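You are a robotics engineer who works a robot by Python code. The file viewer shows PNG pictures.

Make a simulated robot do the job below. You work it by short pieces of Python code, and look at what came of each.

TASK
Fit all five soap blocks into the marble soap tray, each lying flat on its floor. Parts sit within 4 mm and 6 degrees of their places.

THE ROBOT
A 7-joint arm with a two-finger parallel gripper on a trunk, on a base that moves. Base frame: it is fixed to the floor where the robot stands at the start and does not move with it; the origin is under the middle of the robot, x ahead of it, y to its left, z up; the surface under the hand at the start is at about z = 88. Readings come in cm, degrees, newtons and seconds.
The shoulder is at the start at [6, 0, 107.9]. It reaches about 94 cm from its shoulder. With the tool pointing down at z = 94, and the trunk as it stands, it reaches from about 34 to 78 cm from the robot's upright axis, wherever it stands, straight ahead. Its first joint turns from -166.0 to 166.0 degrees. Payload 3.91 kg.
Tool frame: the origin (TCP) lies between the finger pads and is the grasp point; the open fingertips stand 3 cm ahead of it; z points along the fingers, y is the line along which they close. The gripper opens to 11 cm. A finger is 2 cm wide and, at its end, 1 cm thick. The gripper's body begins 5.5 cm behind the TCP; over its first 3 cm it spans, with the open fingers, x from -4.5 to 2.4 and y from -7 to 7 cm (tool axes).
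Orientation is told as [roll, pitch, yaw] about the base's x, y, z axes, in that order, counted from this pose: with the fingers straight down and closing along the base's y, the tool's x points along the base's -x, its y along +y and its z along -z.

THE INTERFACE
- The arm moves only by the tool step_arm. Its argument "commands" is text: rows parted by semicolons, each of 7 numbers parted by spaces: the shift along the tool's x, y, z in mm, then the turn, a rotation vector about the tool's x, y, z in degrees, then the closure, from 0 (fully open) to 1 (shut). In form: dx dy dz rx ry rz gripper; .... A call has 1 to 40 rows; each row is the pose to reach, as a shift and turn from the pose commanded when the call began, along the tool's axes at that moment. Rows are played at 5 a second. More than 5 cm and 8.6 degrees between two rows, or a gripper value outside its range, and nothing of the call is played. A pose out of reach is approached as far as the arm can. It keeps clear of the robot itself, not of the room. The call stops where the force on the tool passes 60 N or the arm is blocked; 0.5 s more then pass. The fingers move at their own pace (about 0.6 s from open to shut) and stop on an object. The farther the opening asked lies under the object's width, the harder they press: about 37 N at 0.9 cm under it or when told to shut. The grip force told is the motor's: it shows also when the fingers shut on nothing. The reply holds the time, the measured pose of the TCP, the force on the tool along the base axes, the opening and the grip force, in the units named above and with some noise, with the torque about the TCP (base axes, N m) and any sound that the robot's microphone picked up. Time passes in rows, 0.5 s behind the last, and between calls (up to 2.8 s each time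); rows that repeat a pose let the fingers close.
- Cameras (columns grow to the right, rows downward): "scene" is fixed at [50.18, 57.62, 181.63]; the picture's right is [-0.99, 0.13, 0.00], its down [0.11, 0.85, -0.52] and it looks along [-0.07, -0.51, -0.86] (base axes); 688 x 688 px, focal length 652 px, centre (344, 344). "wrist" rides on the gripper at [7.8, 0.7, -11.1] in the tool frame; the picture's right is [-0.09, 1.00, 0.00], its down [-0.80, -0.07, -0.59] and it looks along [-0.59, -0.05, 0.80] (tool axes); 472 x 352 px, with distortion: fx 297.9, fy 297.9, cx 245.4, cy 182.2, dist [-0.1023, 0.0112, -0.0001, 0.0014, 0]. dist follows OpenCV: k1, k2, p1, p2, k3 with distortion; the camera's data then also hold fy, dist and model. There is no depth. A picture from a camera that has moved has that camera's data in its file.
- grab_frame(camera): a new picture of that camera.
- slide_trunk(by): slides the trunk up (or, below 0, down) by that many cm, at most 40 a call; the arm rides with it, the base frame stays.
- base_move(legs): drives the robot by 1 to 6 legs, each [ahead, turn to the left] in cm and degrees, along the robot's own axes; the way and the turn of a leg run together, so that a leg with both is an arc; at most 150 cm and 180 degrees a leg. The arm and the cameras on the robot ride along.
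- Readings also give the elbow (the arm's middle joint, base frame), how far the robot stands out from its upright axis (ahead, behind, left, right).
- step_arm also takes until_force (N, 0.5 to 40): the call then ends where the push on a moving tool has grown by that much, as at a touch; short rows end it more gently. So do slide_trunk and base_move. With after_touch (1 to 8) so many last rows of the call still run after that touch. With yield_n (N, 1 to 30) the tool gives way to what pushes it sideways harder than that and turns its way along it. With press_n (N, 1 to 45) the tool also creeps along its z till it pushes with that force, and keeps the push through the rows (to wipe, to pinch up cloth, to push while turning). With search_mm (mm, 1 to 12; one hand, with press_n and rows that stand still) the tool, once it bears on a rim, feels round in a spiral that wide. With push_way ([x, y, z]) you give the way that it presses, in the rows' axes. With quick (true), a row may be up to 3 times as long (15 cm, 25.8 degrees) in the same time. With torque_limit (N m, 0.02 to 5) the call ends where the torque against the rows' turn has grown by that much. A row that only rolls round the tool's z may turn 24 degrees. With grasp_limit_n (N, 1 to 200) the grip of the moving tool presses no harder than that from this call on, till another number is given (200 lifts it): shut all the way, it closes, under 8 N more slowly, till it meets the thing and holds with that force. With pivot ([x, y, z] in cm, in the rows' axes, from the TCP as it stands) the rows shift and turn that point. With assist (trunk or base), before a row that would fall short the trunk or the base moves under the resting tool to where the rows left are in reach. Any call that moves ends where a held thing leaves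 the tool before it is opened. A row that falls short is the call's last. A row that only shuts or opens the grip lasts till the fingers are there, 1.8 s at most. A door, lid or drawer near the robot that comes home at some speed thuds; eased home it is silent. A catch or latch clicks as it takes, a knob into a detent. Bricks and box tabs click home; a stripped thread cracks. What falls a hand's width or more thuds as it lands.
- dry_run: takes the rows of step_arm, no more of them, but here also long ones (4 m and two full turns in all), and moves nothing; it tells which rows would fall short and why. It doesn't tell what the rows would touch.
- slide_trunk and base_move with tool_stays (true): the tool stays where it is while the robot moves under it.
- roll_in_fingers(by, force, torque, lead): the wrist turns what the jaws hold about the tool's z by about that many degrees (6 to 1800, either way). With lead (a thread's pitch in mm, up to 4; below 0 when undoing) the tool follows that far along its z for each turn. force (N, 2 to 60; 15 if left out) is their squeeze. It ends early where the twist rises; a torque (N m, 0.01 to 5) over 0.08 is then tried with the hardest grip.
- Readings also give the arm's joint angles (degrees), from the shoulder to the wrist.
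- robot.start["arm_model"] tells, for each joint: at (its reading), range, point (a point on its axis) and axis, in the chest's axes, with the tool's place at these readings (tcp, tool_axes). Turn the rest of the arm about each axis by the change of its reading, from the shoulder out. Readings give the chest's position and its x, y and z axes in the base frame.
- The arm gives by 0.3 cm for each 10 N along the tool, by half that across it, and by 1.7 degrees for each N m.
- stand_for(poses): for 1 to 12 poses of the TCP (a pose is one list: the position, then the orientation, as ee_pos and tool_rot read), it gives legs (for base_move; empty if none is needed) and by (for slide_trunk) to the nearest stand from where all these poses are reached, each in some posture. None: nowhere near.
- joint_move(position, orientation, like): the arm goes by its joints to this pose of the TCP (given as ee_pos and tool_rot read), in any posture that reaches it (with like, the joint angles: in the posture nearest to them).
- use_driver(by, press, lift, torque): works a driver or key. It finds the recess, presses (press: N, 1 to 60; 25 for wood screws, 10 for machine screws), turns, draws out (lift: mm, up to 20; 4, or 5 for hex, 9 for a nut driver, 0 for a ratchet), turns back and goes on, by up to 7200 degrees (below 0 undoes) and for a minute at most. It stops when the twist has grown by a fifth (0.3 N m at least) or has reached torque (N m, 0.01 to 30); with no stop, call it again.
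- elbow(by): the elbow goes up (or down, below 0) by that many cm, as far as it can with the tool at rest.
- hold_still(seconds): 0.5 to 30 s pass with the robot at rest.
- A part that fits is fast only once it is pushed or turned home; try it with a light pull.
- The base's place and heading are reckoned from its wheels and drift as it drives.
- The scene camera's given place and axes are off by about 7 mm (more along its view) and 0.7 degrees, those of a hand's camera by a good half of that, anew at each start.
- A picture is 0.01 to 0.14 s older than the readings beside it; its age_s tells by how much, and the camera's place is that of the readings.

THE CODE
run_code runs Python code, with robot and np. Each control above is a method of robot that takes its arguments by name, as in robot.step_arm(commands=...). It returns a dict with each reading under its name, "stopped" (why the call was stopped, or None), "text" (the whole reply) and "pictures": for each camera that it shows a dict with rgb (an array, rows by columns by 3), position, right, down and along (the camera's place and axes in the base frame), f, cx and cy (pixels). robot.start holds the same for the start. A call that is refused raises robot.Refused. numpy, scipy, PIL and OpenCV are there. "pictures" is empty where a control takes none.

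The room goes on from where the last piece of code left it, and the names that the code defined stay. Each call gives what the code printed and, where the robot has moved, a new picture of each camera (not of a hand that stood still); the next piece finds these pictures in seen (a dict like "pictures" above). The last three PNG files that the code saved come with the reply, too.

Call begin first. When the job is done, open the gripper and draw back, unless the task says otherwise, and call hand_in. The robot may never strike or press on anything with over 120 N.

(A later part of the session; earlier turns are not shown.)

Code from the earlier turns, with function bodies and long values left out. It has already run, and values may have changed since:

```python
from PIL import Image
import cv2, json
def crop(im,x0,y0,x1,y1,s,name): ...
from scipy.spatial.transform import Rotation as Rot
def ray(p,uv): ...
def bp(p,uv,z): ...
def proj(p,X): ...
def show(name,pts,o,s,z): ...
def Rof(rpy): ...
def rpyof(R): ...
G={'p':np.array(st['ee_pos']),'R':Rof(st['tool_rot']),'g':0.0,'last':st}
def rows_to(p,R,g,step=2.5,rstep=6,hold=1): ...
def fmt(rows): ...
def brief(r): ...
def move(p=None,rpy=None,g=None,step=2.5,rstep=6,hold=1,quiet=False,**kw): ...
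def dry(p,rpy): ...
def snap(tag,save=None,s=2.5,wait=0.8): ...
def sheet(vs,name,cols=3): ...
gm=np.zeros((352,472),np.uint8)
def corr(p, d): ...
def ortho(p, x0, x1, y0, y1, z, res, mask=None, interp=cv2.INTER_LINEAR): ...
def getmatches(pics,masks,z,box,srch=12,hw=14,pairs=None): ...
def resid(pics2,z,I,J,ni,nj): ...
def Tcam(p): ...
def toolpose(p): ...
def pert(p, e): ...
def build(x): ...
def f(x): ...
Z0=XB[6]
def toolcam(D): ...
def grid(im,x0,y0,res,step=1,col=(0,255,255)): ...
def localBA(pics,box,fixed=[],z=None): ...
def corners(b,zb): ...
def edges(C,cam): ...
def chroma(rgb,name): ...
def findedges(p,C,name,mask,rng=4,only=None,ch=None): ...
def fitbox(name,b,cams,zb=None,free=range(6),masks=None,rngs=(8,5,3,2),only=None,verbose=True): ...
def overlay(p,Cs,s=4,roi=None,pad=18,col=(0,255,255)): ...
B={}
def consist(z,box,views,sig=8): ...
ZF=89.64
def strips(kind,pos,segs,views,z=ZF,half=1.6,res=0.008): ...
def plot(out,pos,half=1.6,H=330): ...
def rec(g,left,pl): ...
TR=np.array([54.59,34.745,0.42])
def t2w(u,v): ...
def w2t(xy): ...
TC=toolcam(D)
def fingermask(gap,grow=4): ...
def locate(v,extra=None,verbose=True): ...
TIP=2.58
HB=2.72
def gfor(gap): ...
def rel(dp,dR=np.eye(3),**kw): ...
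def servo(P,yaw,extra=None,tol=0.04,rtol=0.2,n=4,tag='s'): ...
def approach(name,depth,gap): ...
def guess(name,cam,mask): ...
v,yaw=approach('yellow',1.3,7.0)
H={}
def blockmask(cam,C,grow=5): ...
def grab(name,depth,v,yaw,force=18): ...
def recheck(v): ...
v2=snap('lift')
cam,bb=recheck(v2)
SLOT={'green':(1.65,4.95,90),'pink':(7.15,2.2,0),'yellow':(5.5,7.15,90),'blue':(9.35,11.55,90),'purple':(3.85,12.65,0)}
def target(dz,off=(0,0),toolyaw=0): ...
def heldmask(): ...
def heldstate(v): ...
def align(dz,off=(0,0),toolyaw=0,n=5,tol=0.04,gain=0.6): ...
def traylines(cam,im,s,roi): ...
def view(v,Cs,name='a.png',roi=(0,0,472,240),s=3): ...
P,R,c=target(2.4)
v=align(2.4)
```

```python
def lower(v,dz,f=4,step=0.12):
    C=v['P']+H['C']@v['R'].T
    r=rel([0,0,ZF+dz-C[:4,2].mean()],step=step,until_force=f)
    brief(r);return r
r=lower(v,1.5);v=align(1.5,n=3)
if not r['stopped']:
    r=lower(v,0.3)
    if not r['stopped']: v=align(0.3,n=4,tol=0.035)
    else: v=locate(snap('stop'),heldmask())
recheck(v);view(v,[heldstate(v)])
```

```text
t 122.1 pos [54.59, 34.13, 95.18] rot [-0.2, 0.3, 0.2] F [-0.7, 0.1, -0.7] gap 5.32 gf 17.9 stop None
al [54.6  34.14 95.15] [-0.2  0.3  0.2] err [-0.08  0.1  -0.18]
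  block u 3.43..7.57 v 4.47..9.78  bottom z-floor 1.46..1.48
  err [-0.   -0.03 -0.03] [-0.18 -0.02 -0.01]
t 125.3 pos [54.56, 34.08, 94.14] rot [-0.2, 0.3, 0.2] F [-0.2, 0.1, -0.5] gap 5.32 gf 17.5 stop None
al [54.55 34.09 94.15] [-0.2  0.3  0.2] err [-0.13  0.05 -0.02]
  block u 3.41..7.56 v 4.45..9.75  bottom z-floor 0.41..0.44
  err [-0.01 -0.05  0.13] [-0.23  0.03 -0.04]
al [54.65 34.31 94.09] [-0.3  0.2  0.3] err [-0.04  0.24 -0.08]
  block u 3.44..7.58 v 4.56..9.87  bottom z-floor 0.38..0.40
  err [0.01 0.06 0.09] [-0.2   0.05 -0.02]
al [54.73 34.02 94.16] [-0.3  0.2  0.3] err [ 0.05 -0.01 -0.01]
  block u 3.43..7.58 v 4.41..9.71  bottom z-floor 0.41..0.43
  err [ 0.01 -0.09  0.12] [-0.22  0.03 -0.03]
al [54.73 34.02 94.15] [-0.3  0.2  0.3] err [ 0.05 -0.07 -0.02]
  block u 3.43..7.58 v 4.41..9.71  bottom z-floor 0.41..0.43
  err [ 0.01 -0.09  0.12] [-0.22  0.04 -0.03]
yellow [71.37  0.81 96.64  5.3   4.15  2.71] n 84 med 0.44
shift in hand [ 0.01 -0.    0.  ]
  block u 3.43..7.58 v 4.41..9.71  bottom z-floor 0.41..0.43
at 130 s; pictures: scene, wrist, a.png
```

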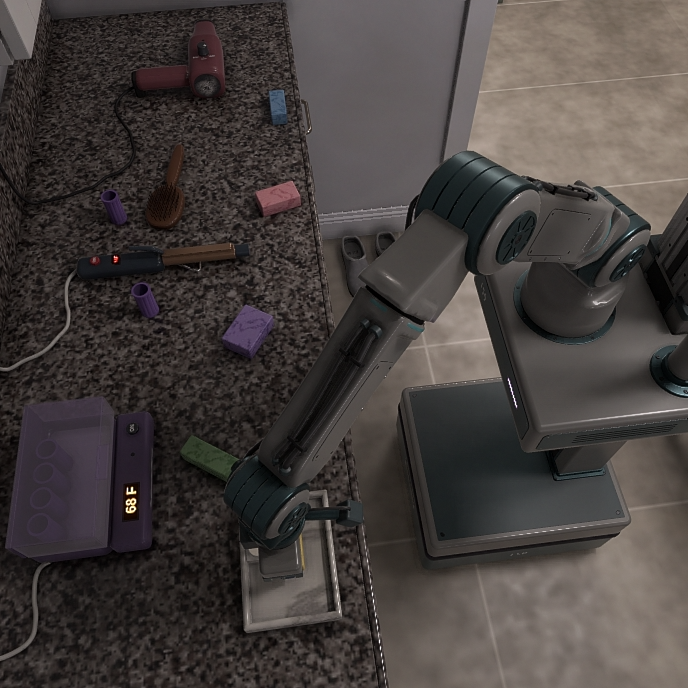

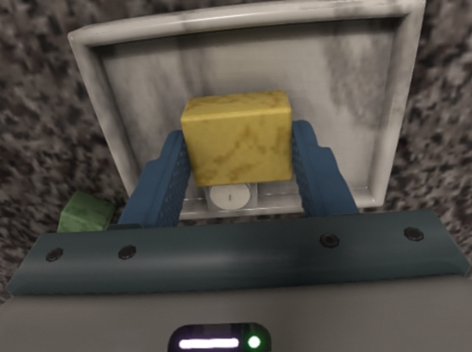

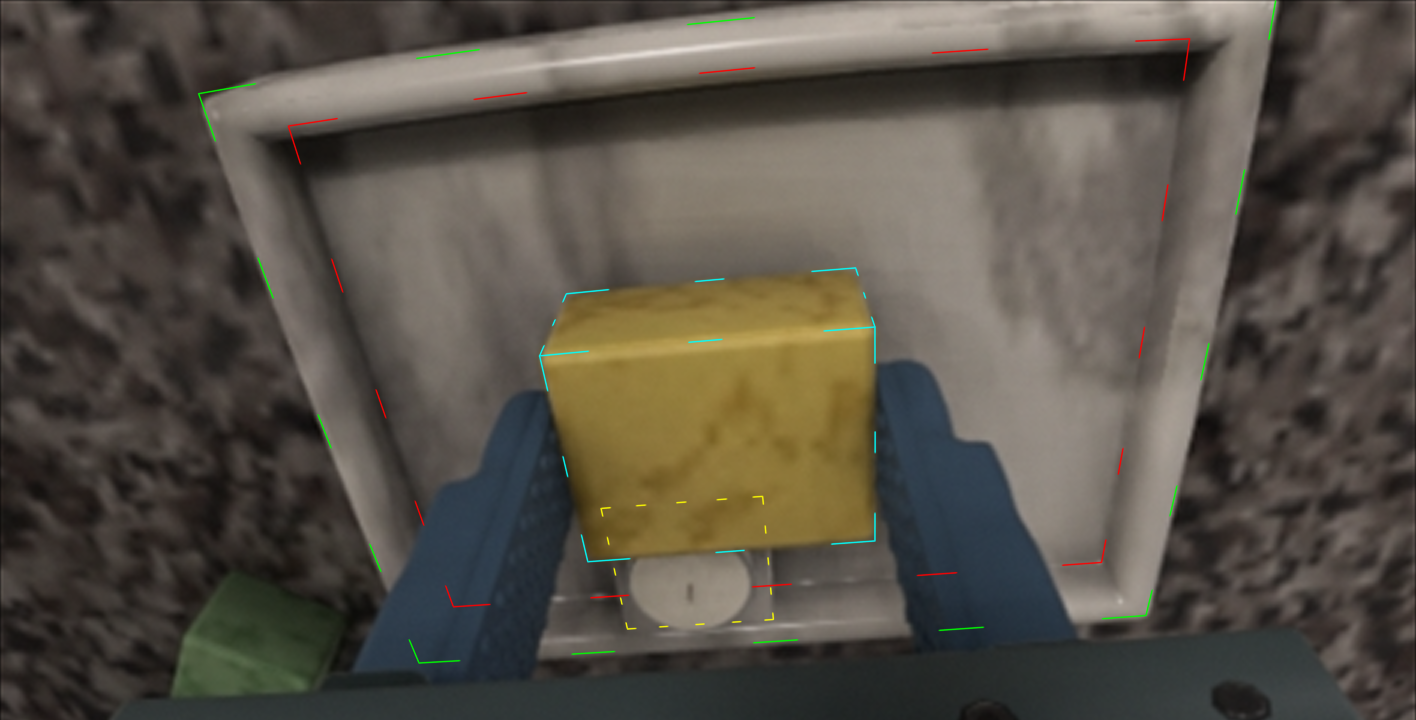

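```python
v=align(0.4,n=3,tol=0.05,gain=0.4)
r=lower(v,-0.25,f=3,step=0.06)
v=locate(snap('down'),heldmask());C=heldstate(v);print(robot.hold_still(seconds=0.6)['wrist_force'])
view(v,[C])
```

```text
al [54.73 34.02 94.16] [-0.3  0.2  0.3] err [ 0.05 -0.07 -0.01]
  block u 3.43..7.58 v 4.41..9.71  bottom z-floor 0.41..0.43
  err [ 0.01 -0.09  0.02] [-0.22  0.04 -0.03]
al [54.48 34.14 94.12] [-0.3  0.2  0.3] err [-0.2   0.02 -0.05]
  block u 3.35..7.50 v 4.54..9.84  bottom z-floor 0.36..0.38
  err [-0.07  0.04 -0.03] [-0.2   0.05 -0.02]
al [54.52 34.2  94.2 ] [-0.3  0.2  0.3] err [-0.18  0.09  0.03]
  block u 3.36..7.51 v 4.47..9.77  bottom z-floor 0.39..0.41
  err [-0.06 -0.03 -0.  ] [-0.19  0.02 -0.  ]
!! clock: 136.3
ee_pos: [54.58, 34.4, 93.77]
tool_rot: [-0.3, 0.2, 0.3]
wrist_force: [0.1, 0.0, -0.1]
torque: [-0.01, -0.02, 0.02]
finger_gap: 5.32
gripper_force: 18.2
joint angles: [-29.4, 44.9, 9.1, 82.6, -8.0, 53.4, 40.4]
elbow: [31.69, 14.72, 132.26]
joints allow a turn about the tool's z of: [170.0, -240.0]
trunk travel left (down, up): [-52.5, 8.5]
robot x, y, heading: [-0.64, 0.13, -0.0]
stands out: [60.5, 25.0, 40.1, 25.8]
chest position: [0.05, 0.01, 107.9]
chest axes: [[1.0, -0.0001, 0.0], [0.0001, 1.0, -0.0001], [0.0, 0.0001, 1.0]]
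stopped in row 10: the force on the tool changed by as much as was asked; the commanded pose now lies on the row's line, as far along as the tool got
t 136.3 pos [54.58, 34.4, 93.77] rot [-0.3, 0.2, 0.3] F [0.1, 0.0, -0.1] gap 5.32 gf 18.2 stop stopped in row 10: the force on the tool changed by as much as was asked; the commanded pose now lies on the row's line, as far along as the tool got
down [54.58 34.41 93.77] [-0.3  0.2  0.3] err [0.   0.01 0.  ]
loc n 83 res 0.009 e [ 0.01  0.   -0.02  0.02  0.06  0.02] P [54.58 34.18 93.7 ] rpy [-0.18  0.26  0.29]
  block u 3.40..7.54 v 4.51..9.82  bottom z-floor 0.00..0.02
[-0.4, 0.3, 0.9]
at 138 s; pictures: scene, wrist, a.png
```

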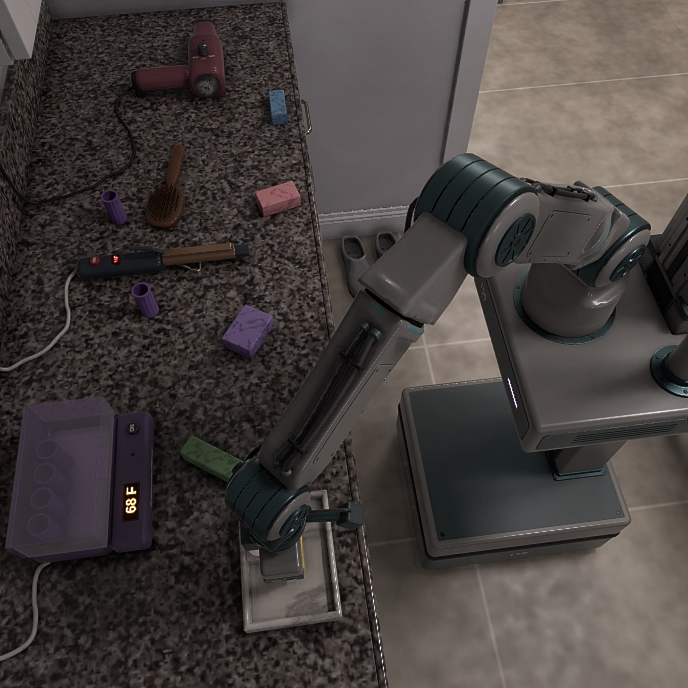

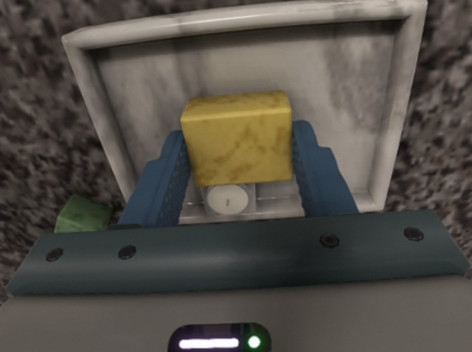

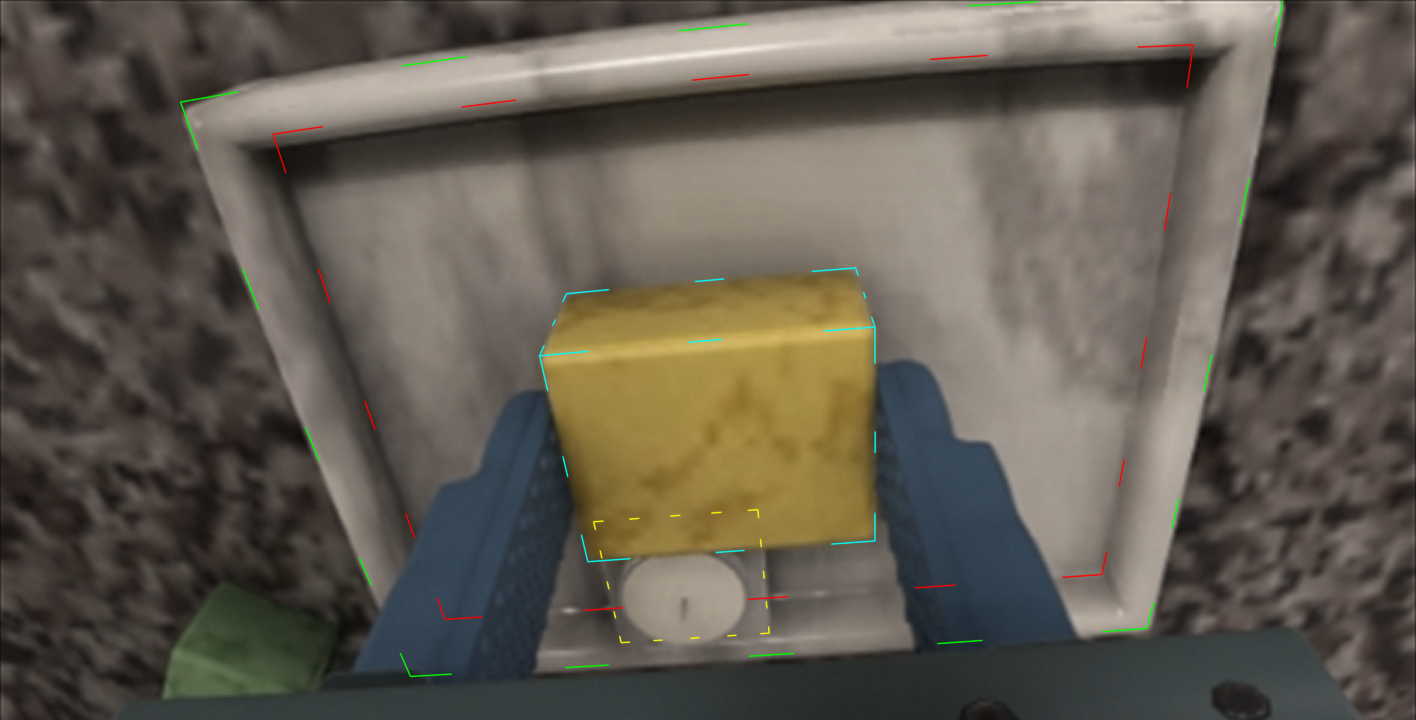

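```python
PL={}
def release(gap):
    r=move(g=gfor(gap),hold=3)
    r=rel([0,0,2.4],step=0.5,quiet=False)
    r=rel([0,0,3.5],step=1.5)
def placed(name,cams,masks):
    u,v_,a=SLOT[name];b=B[name].copy();b[:2]=t2w(u,v_);b[2]=a+TR[2]
    b=fitbox(name,b,cams,zb=ZF,free=[0,1,2],masks=masks,rngs=(4,3,2))
    T=np.array([w2t(c) for c in corners(b,ZF)[:4]]);print(name,'u %.2f..%.2f v %.2f..%.2f'%(T[:,0].min(),T[:,0].max(),T[:,1].min(),T[:,1].max()),'off',w2t(b)-[u,v_],'yaw %.2f'%(b[2]-a-TR[2]))
    PL[name]=b
release(6.2)
move([54.5,34.5,100],[0,0,0],g=0,quiet=True,hold=2)
v=locate(snap('chk'));placed('yellow',[v['cam']],[gm]);view(v,[corners(PL['yellow'],ZF)])
```

```text
t 138.7 pos [54.59, 34.43, 93.74] rot [-0.3, 0.2, 0.3] F [-0.1, 0.9, 0.2] gap 6.23 gf 0.1 stop None
t 140.0 pos [54.67, 34.07, 96.12] rot [-0.3, 0.2, 0.3] F [0.9, 0.3, -0.4] gap 6.23 gf 0.1 stop None
chk [ 54.68  34.17 100.  ] [ 0.3  0.3 -0.2] err [ 0.18 -0.33  0.  ]
loc n 269 res 0.006 e [ 0.02  0.02  0.02 -0.01 -0.02  0.02] P [54.64 34.17 99.95] rpy [ 0.24  0.24 -0.24]
yellow [54.58 34.23 90.47  5.3   4.15  2.71] n 93 med 0.17
yellow u 3.41..7.56 v 4.53..9.84 off [-0.02  0.03] yaw 0.05
at 143 s; pictures: scene, wrist, a.png
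```

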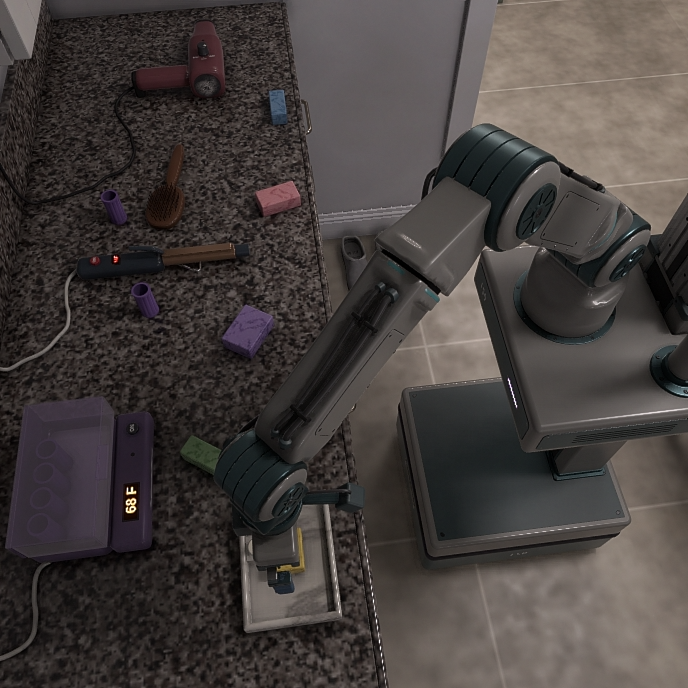

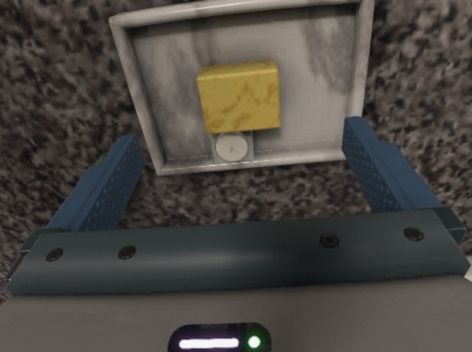

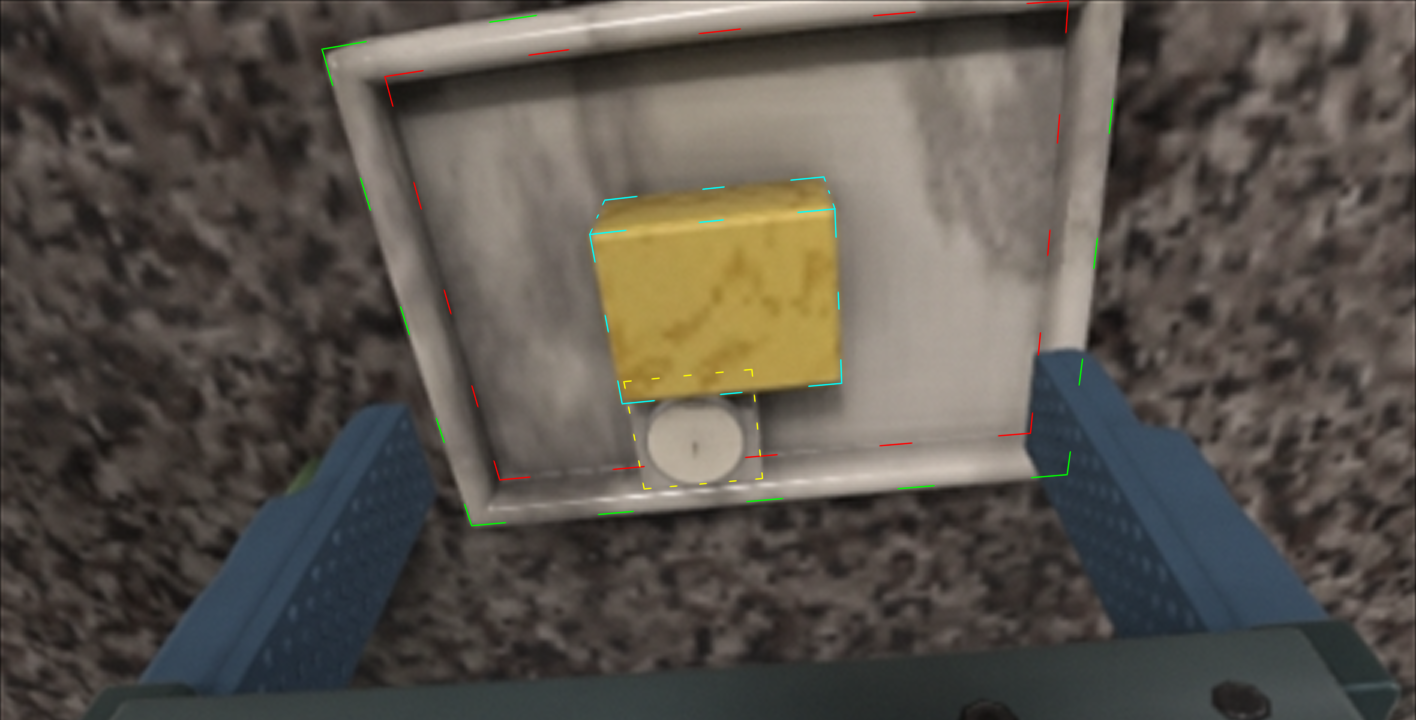

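```python
def approach(name,gap,yaw=None):
    b=B[name]
    if yaw is None: yaw=(b[2]-90+90)%180-90
    move([b[0],b[1],103.0],[0,0,yaw],g=gfor(gap),rstep=7,step=3,quiet=True)
    move([b[0],b[1],94.9],quiet=True,step=1.6)
    v=locate(snap('app'))
    try: B[name]=fitbox(name,b,[v['cam']],free=[0,1,2],masks=[fingermask(v['gap'],3)],rngs=(4,3,2))
    except Exception as e: print('FIT FAILED',e)
    print('moved by',B[name][:3]-b[:3])
    Image.fromarray(overlay(v['cam'],[corners(B[name],Z0)],3,roi=(0,0,472,240))).save('a.png')
    return v,yaw+B[name][2]-b[2]
move([54,30,104],quiet=True)
v,yaw=approach('pink',9.2)
```

```text
app [ 51.09 -31.54  94.43] [  0.    0.4 -74.4] err [-0.07 -0.28 -0.47]
loc n 30 res 0.011 e [ 0.01 -0.    0.01  0.06 -0.    0.02] P [ 51.07 -31.44  94.46] rpy [ -0.02   0.29 -74.27]
pink [ 51.14 -31.28  16.06   7.52   4.26   2.71] n 147 med 0.51
moved by [-0.01 -0.02  0.13]
at 151 s; pictures: scene, wrist, a.png
```

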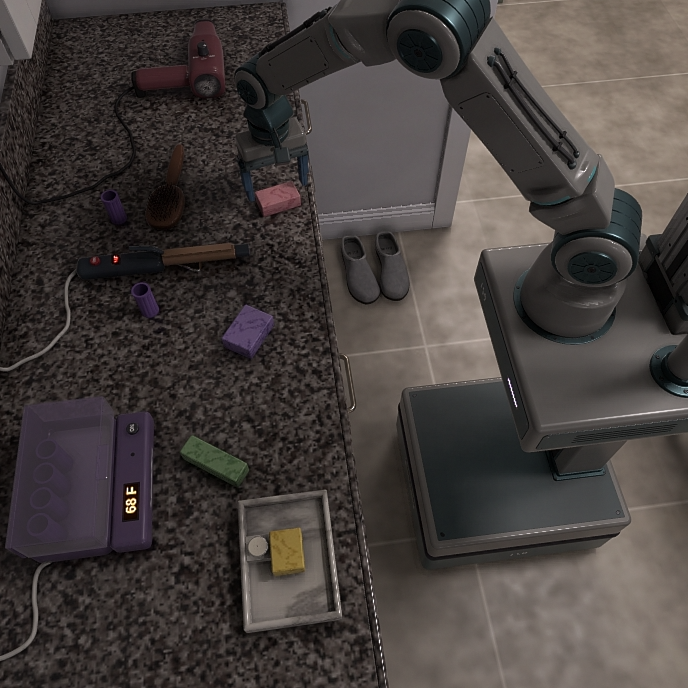

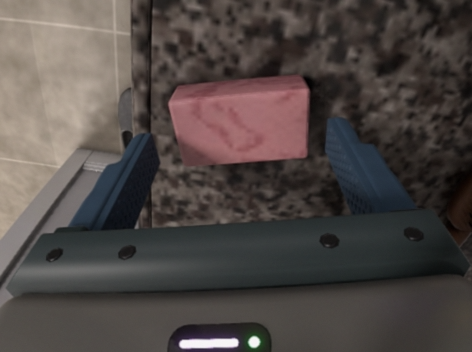

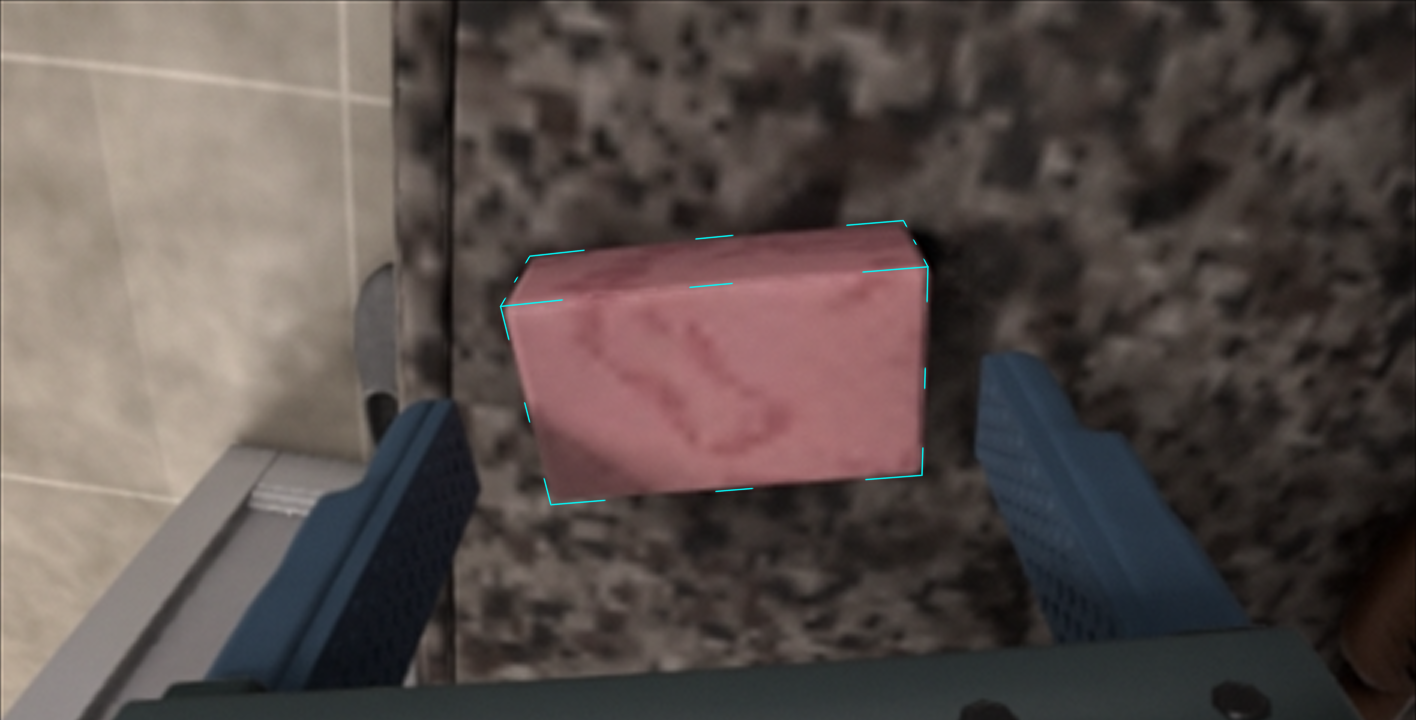

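```python
def sync(v=None):
    if v is None:
        h=robot.hold_still(seconds=0.5);G['p']=np.array(h['ee_pos']);G['R']=Rof(h['tool_rot'])
    else: G['p']=v['P'].copy();G['R']=v['R'].copy()
def servo(P,yaw,extra=None,tol=0.04,rtol=0.2,n=4,tag='s'):
    Rt=Rof([0,0,yaw]) if np.ndim(yaw)==0 else yaw
    for i in range(n):
        v=locate(snap(tag),extra)
        dp=np.array(P)-v['P'];rv=Rot.from_matrix(Rt@v['R'].T).as_rotvec(degrees=True)
        assert np.linalg.norm(dp)<0.8 and np.linalg.norm(rv)<3
        if (np.abs(dp).max()<tol and np.abs(rv).max()<rtol) or i==n-1: break
        rv*=np.abs(rv)>rtol
        rel(dp*0.6,Rot.from_rotvec(rv*0.5,degrees=True).as_matrix())
    return v
def grab(name,depth,v,yaw,force=18):
    b=B[name];zt=Z0+HB-depth+TIP
    r=rel([b[0]-v['P'][0],b[1]-v['P'][1],zt-v['P'][2]],step=0.5,until_force=6)
    assert not r['stopped']
    v=servo([b[0],b[1],zt],yaw,n=3,tol=0.08,rtol=0.3)
    r=move(g=1.0,hold=6,grasp_limit_n=force)
    v=locate(snap('grip'))
    bb=fitbox(name,b,[v['cam']],free=[0,1,2],masks=[fingermask(v['gap'],2)],rngs=(4,3,2))
    H['name']=name;H['b']=bb;H['P']=v['P'];H['R']=v['R'];H['cam']=v['cam']
    H['C']=(corners(bb,Z0)-v['P'])@v['R']
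    print('in tool: centre',H['C'].mean(0),'yaw diff',bb[2]-90-rpyof(v['R'])[2],'tip above bottom',v['P'][2]-TIP-Z0)
    sync(v)
    rel([0,0,6],step=1.2,quiet=False)
    v2=snap('lift');cam,bb=recheck(v2)
    Image.fromarray(np.vstack([overlay(c,[corners(H['b'],Z0)],4,roi=(90,70,300,150)) for c in(v['cam'],cam)])).save('a.png')
    return v
B['pink'][3:5]=[7.48,4.2]
v=grab('pink',1.1,v,yaw)
```

```text
s [ 51.36 -31.3   92.79] [  0.    0.2 -74.3] err [ 0.13 -0.2  -0.28]
loc n 19 res 0.010 e [ 0.01 -0.    0.    0.02  0.09  0.08] P [ 51.25 -31.21  92.72] rpy [ -0.05   0.36 -74.33]
s [ 51.21 -31.28  92.5 ] [ -0.2  -0.1 -73.8] err [ 0.04 -0.14 -0.51]
loc n 19 res 0.010 e [-0.01  0.01  0.01 -0.09 -0.08 -0.05] P [ 51.14 -31.2   92.61] rpy [ -0.15  -0.16 -73.85]
t 156.8 pos [51.22, -31.3, 92.47] rot [-0.2, -0.1, -73.8] F [0.3, -0.2, 0.4] gap 7.55 gf 17.4 stop None
grip [ 51.22 -31.3   92.47] [ -0.2  -0.1 -73.8] err [ 0.05 -0.16 -0.54]
loc n 19 res 0.008 e [-0.01  0.01  0.01 -0.09 -0.08 -0.04] P [ 51.15 -31.21  92.58] rpy [ -0.15  -0.15 -73.87]
pink [ 51.15 -31.26  15.78   7.48   4.2    2.71] n 117 med 0.44
in tool: centre [-0.04  0.    2.8 ] yaw diff -0.3552218363814603 tip above bottom 1.5762178553474087
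t 159.2 pos [51.11, -31.24, 98.85] rot [-0.3, -0.1, -73.8] F [-0.3, 0.4, -1.3] gap 7.55 gf 18.2 stop None
lift [ 51.09 -31.24  98.83] [ -0.3  -0.1 -73.8] err [-0.06 -0.03  0.25]
pink [ 51.18 -31.26  16.05   7.48   4.2    2.71] n 116 med 0.38
shift in hand [0.02 0.   0.27]
at 160 s; pictures: scene, wrist, a.png
```

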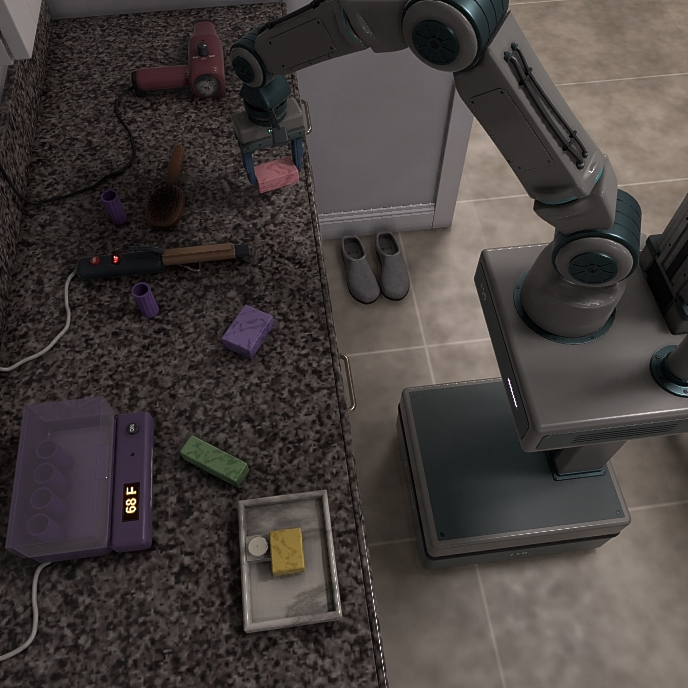

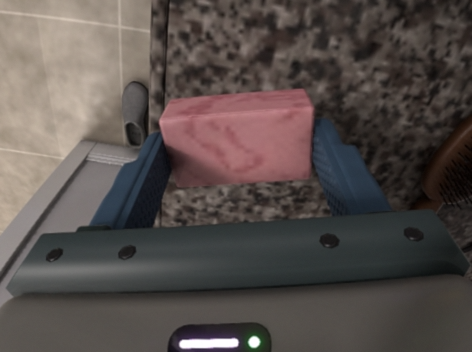

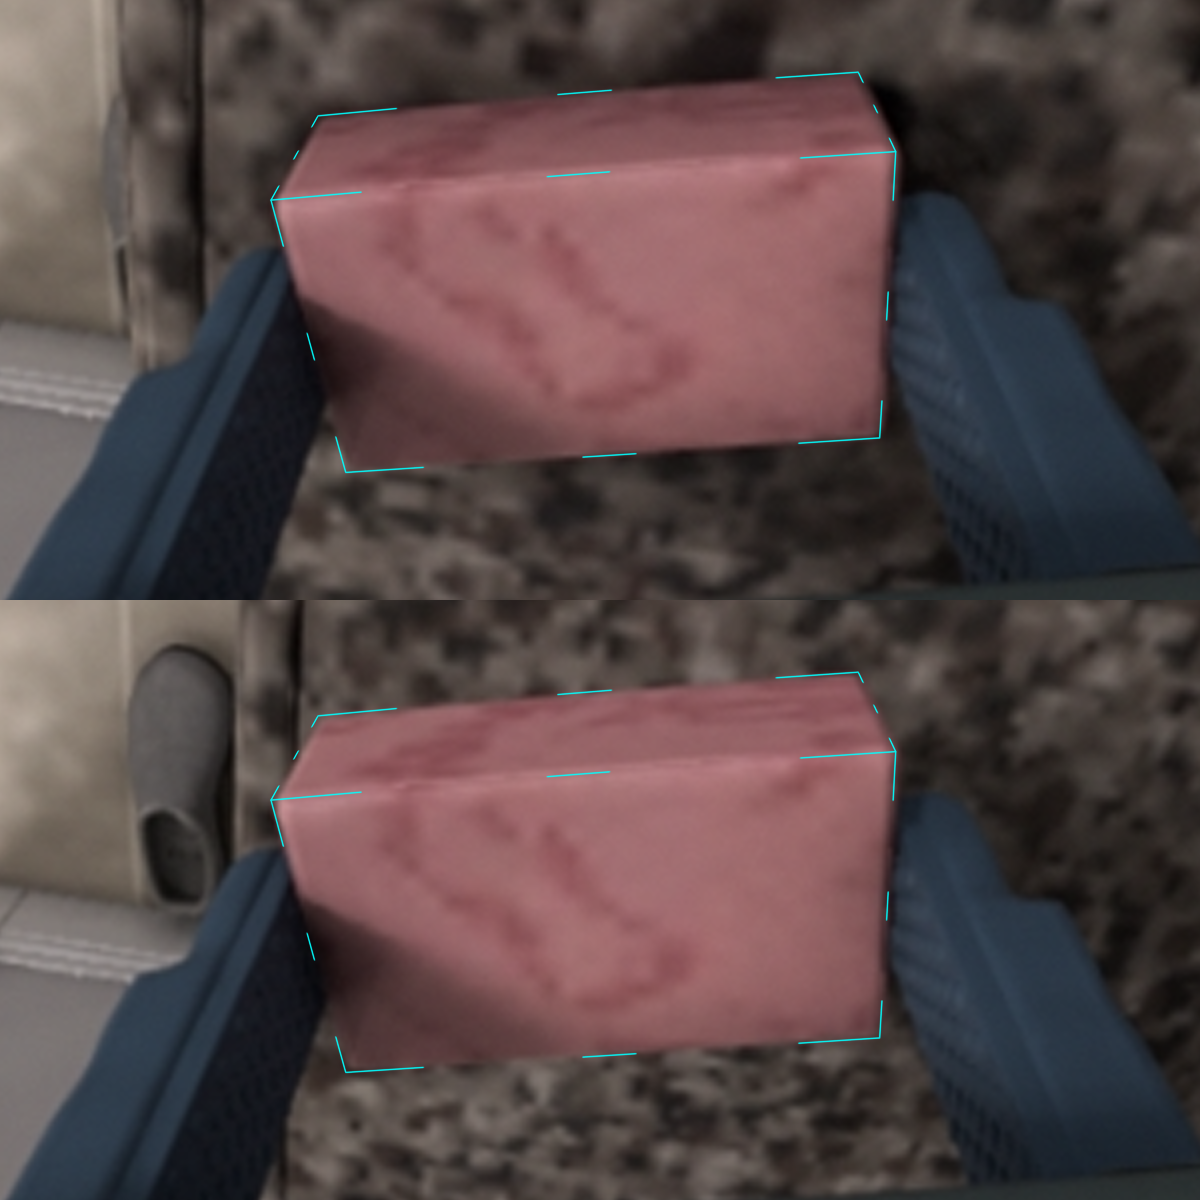

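```python
H['b'][2]=16.0;H['b'][0]=51.16;H['C']=(corners(H['b'],Z0)-H['P'])@H['R']
def carry(dz,off,toolyaw,zc=102):
    P,R,c=target(dz,off,toolyaw)
    move([G['p'][0],G['p'][1],zc],quiet=True)
    move([P[0],P[1],zc],R,quiet=True,hold=2);sync()
    move(P,R,step=1.0,quiet=True,until_force=6)
    v=align(dz,off,toolyaw);recheck(v)
    view(v,[heldstate(v)]+[corners(b,ZF) for b in PL.values()])
    return v
v=carry(3.3,(0,0),-90)
```

```text
al [56.32 29.32 96.98] [ -0.5  -0.3 -89.3] err [ 0.04  0.01 -0.12]
  block u 3.52..11.01 v 0.10..4.31  bottom z-floor 3.16..3.23
  err [ 0.12  0.   -0.11] [-0.21  0.43  0.08]
al [56.31 29.35 96.93] [ -0.1  -0.5 -89.4] err [ 0.1   0.05 -0.17]
  block u 3.54..11.03 v 0.12..4.33  bottom z-floor 3.12..3.15
  err [ 0.14  0.02 -0.16] [-0.2  -0.1   0.05]
al [56.13 29.2  96.89] [ -0.1  -0.5 -89.4] err [-0.   -0.09 -0.21]
  block u 3.35..10.83 v 0.06..4.27  bottom z-floor 3.16..3.20
  err [-0.06 -0.04 -0.12] [-0.22 -0.12  0.09]
al [56.24 29.36 96.97] [ -0.1  -0.5 -89.4] err [ 0.07  0.05 -0.13]
  block u 3.49..10.98 v 0.21..4.42  bottom z-floor 3.18..3.20
  err [ 0.09  0.12 -0.11] [-0.26 -0.03  0.09]
al [56.12 29.36 97.2 ] [ -0.1  -0.5 -89.4] err [0.01 0.12 0.1 ]
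  block u 3.41..10.90 v 0.15..4.36  bottom z-floor 3.26..3.29
  err [ 0.01  0.05 -0.02] [-0.25 -0.09  0.14]
pink [ 51.19 -31.27  16.03   7.48   4.2    2.71] n 117 med 0.25
shift in hand [ 0.03 -0.01  0.03]
  block u 3.41..10.90 v 0.15..4.36  bottom z-floor 3.26..3.29
at 176 s; pictures: scene, wrist, a.png
```

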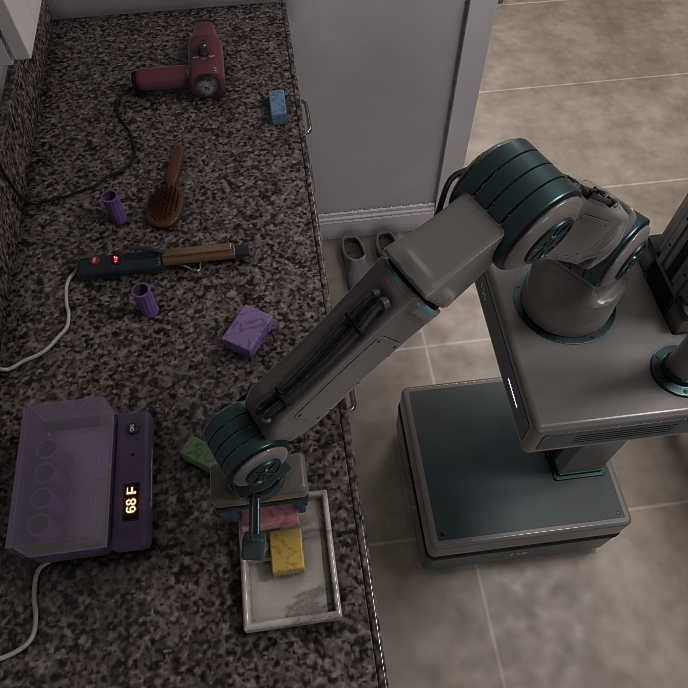

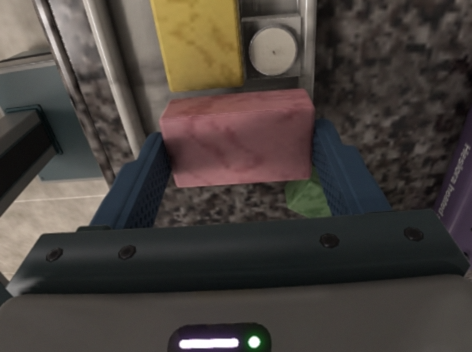

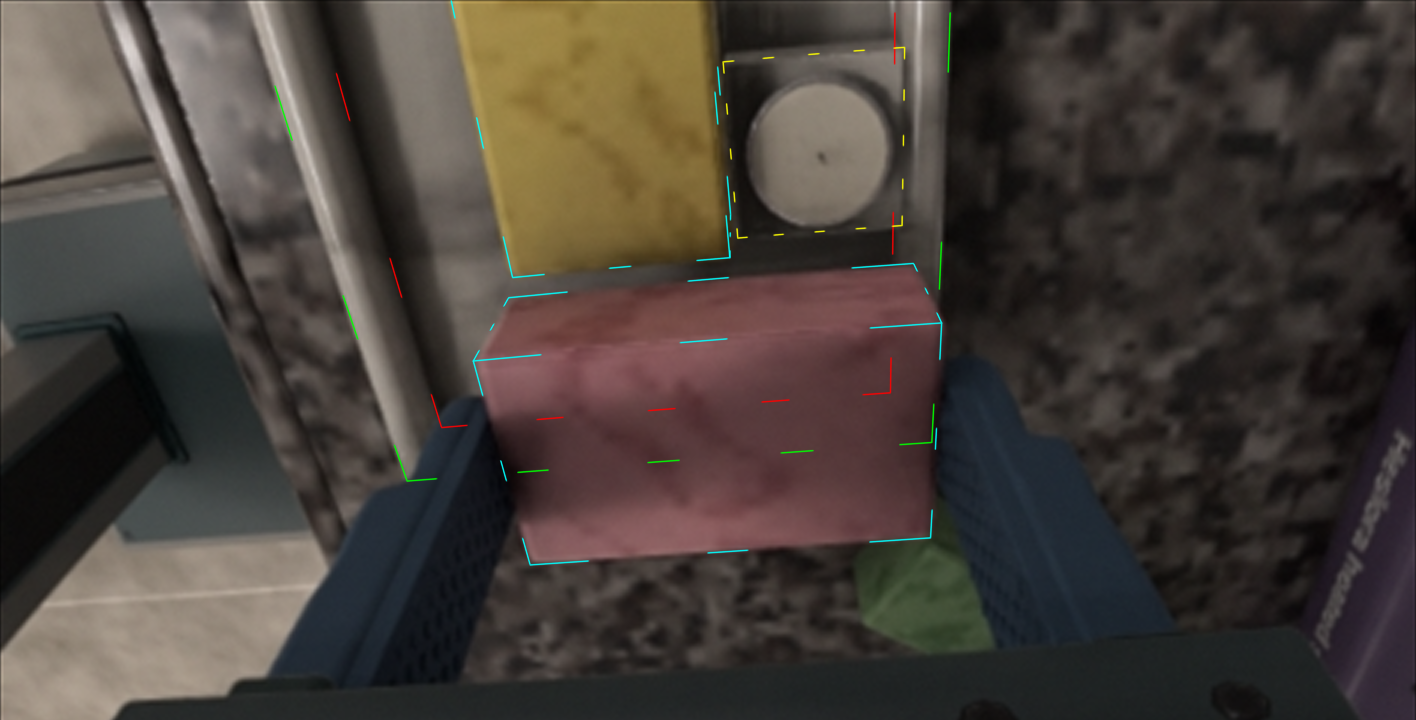

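```python
r=lower(v,1.5);v=align(1.5,(-0.05,0),-90,n=6,tol=0.045,gain=0.45)
if not r['stopped']:
    r=lower(v,0.5,step=0.08)
    v=locate(snap('in'),heldmask())
recheck(v);view(v,[heldstate(v)]+[corners(b,ZF) for b in PL.values()])
```

```text
t 179.5 pos [56.17, 29.22, 95.29] rot [-0.1, -0.5, -89.4] F [-0.6, 1.2, -0.4] gap 7.55 gf 17.9 stop None
al [56.18 29.24 95.25] [ -0.1  -0.5 -89.4] err [ 0.07 -0.   -0.07]
  block u 3.35..10.84 v 0.10..4.31  bottom z-floor 1.46..1.49
  err [-0.    0.01 -0.02] [-0.29 -0.05  0.09]
t 183.3 pos [56.19, 29.16, 94.27] rot [-0.1, -0.5, -89.4] F [0.2, 0.5, -1.2] gap 7.55 gf 18.1 stop None
in [56.19 29.16 94.28] [ -0.1  -0.5 -89.4] err [ 0.08 -0.08 -0.06]
loc n 78 res 0.017 e [ 0.01  0.01  0.04  0.15  0.06 -0.07] P [56.13 29.34 94.23] rpy [ -0.06  -0.43 -89.38]
pink [ 51.18 -31.26  15.9    7.48   4.2    2.71] n 61 med 0.23
shift in hand [ 0.02 -0.   -0.1 ]
  block u 3.26..10.75 v 0.11..4.32  bottom z-floor 0.42..0.45
at 184 s; pictures: scene, wrist, a.png
```

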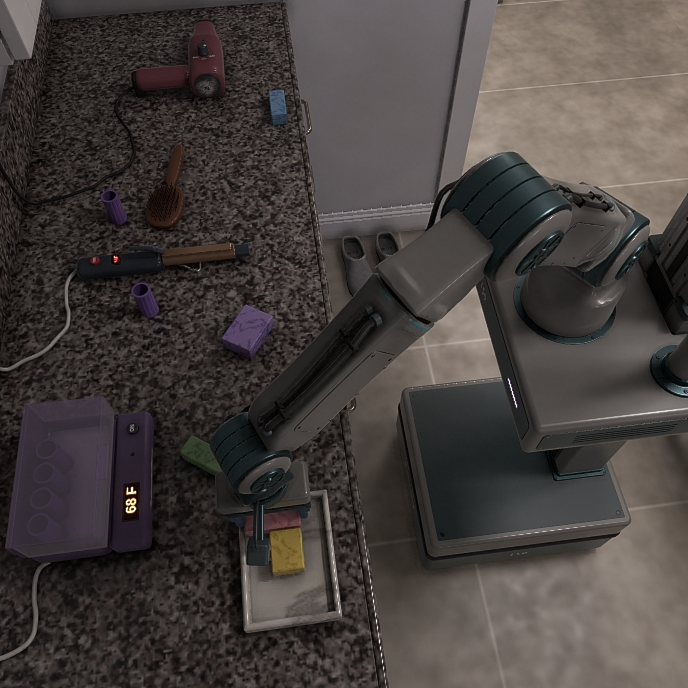

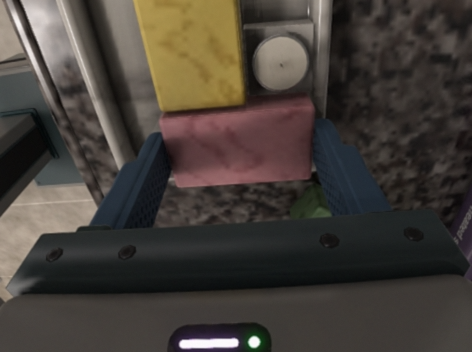

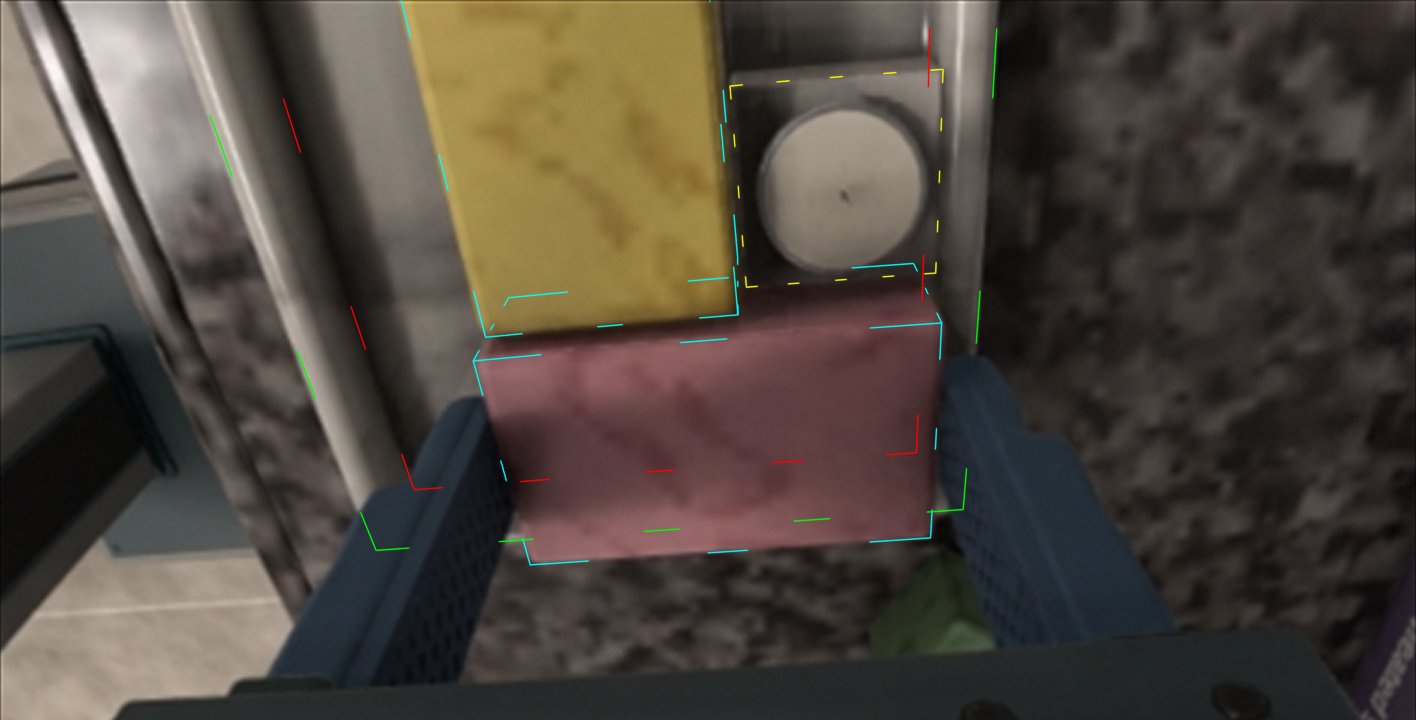

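```python
rel([0.1,0,0],until_force=4)
v=locate(snap('in'),heldmask());heldstate(v)
r=lower(v,-0.25,f=3,step=0.06)
v=locate(snap('down'),heldmask());C=heldstate(v);h=robot.hold_still(seconds=0.6);print(h['wrist_force'],h['torque'])
view(v,[C]+[corners(b,ZF) for b in PL.values()])
```

```text
in [56.2  29.34 94.2 ] [ -0.1  -0.5 -89.4] err [-0.01  0.1  -0.14]
loc n 77 res 0.016 e [ 0.   -0.    0.02  0.04  0.01 -0.  ] P [56.23 29.34 94.18] rpy [ -0.03  -0.37 -89.35]
  block u 3.37..10.86 v 0.11..4.32  bottom z-floor 0.37..0.40
!! clock: 188.1
ee_pos: [56.22, 29.3, 93.77]
tool_rot: [-0.1, -0.5, -89.4]
wrist_force: [0.1, 0.3, 0.2]
torque: [-0.04, -0.01, -0.02]
finger_gap: 7.55
gripper_force: 17.5
joint angles: [-36.9, 43.1, -9.8, 86.3, 8.1, 51.6, 113.9]
elbow: [29.51, 16.92, 133.24]
joints allow a turn about the tool's z of: [90.0, -330.0]
trunk travel left (down, up): [-52.6, 8.4]
robot x, y, heading: [-0.64, 0.13, -0.0]
stands out: [61.8, 25.0, 39.7, 25.8]
chest position: [0.06, 0.02, 107.94]
chest axes: [[1.0, 0.0, -0.0001], [0.0, 1.0, -0.0002], [0.0001, 0.0002, 1.0]]
stopped in row 10: the force on the tool changed by as much as was asked; the commanded pose now lies on the row's line, as far along as the tool got
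t 188.1 pos [56.22, 29.3, 93.77] rot [-0.1, -0.5, -89.4] F [0.1, 0.3, 0.2] gap 7.55 gf 17.5 stop stopped in row 10: the force on the tool changed by as much as was asked; the commanded pose now lies on the row's line, as far along as the tool got
down [56.23 29.31 93.79] [ -0.1  -0.5 -89.4] err [0.01 0.01 0.02]
loc n 69 res 0.015 e [-0.01 -0.01  0.04  0.05 -0.   -0.01] P [56.19 29.37 93.83] rpy [ -0.07  -0.39 -89.4 ]
  block u 3.33..10.81 v 0.15..4.35  bottom z-floor 0.02..0.04
[0.2, 0.8, -0.7] [-0.01, 0.0, 0.02]
at 190 s; pictures: scene, wrist, a.png
```

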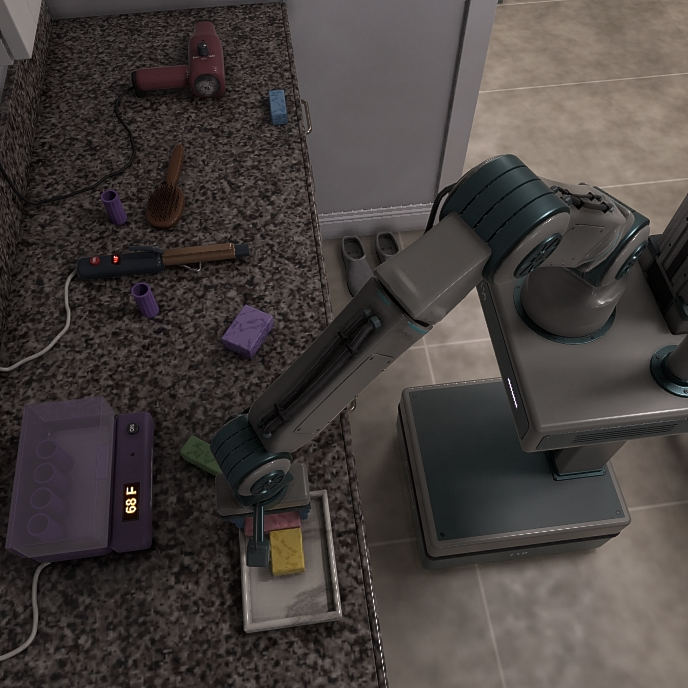

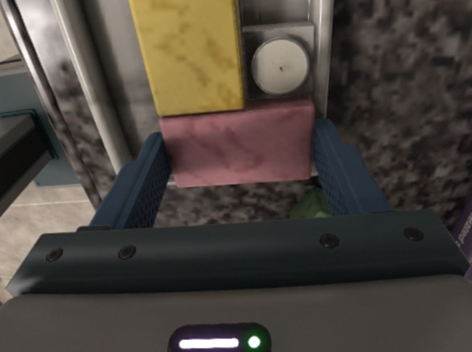

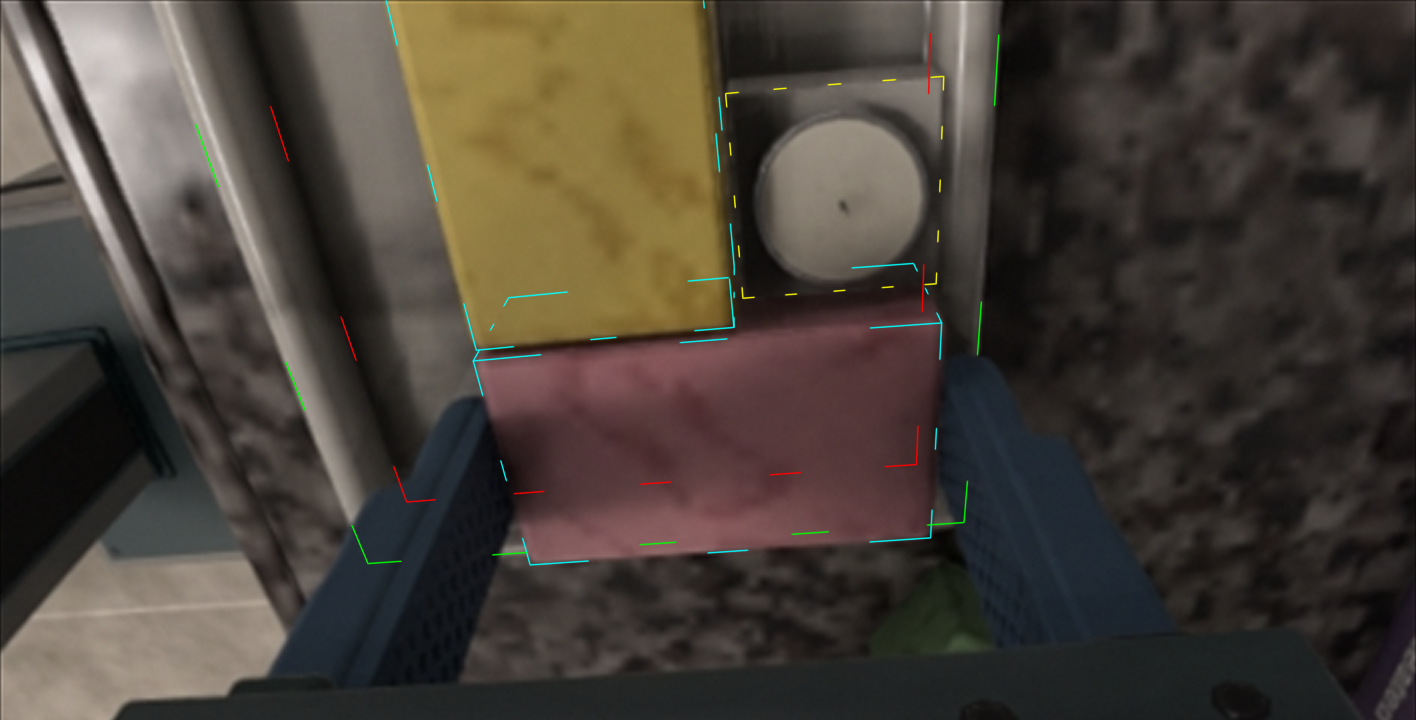

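```python
for i in range(3):
    r=rel([0.09,-0.01,0],until_force=4)
    v=locate(snap('in'),heldmask(),verbose=False);C=heldstate(v);print(r['wrist_force'])
    if min(w2t(c)[0] for c in C[:4])>3.39: break
if C[:4,2].mean()-ZF>0.06:
    r=lower(v,-0.2,f=3,step=0.06)
    v=locate(snap('down'),heldmask());C=heldstate(v)
release(8.3)
sync();move([55.5,33,100],[0,0,-90],g=0,quiet=True,hold=2)
v=locate(snap('chk'))
m=gm&blockmask(v['cam'],corners(PL['yellow'],ZF),2)
placed('pink',[v['cam']],[m]);view(v,[corners(b,ZF) for b in PL.values()])
```

```text
in [56.26 29.11 93.82] [ -0.1  -0.5 -89.4] err [-0.05 -0.18  0.05]
  block u 3.43..10.92 v 0.03..4.25  bottom z-floor -0.03..-0.00
[-0.5, 0.4, -0.7]
t 192.1 pos [56.26, 29.13, 93.8] rot [-0.1, -0.5, -89.4] F [-0.9, 0.0, 0.1] gap 8.34 gf 0.1 stop None
t 193.5 pos [56.25, 29.12, 96.28] rot [-0.1, -0.5, -89.4] F [0.2, 0.2, -0.1] gap 8.34 gf 0.0 stop None
chk [ 55.46  32.98 100.11] [  0.    0.1 -89.9] err [-0.04 -0.02  0.11]
loc n 160 res 0.012 e [-0.    0.01 -0.02  0.    0.06  0.05] P [ 55.54  33.12 100.05] rpy [ -0.07   0.09 -89.85]
pink [56.32 29.23  0.64  7.48  4.2   2.71] n 67 med 0.24
pink u 3.45..10.94 v 0.06..4.28 off [ 0.04 -0.03] yaw 0.22
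at 197 s; pictures: scene, wrist, a.png
```

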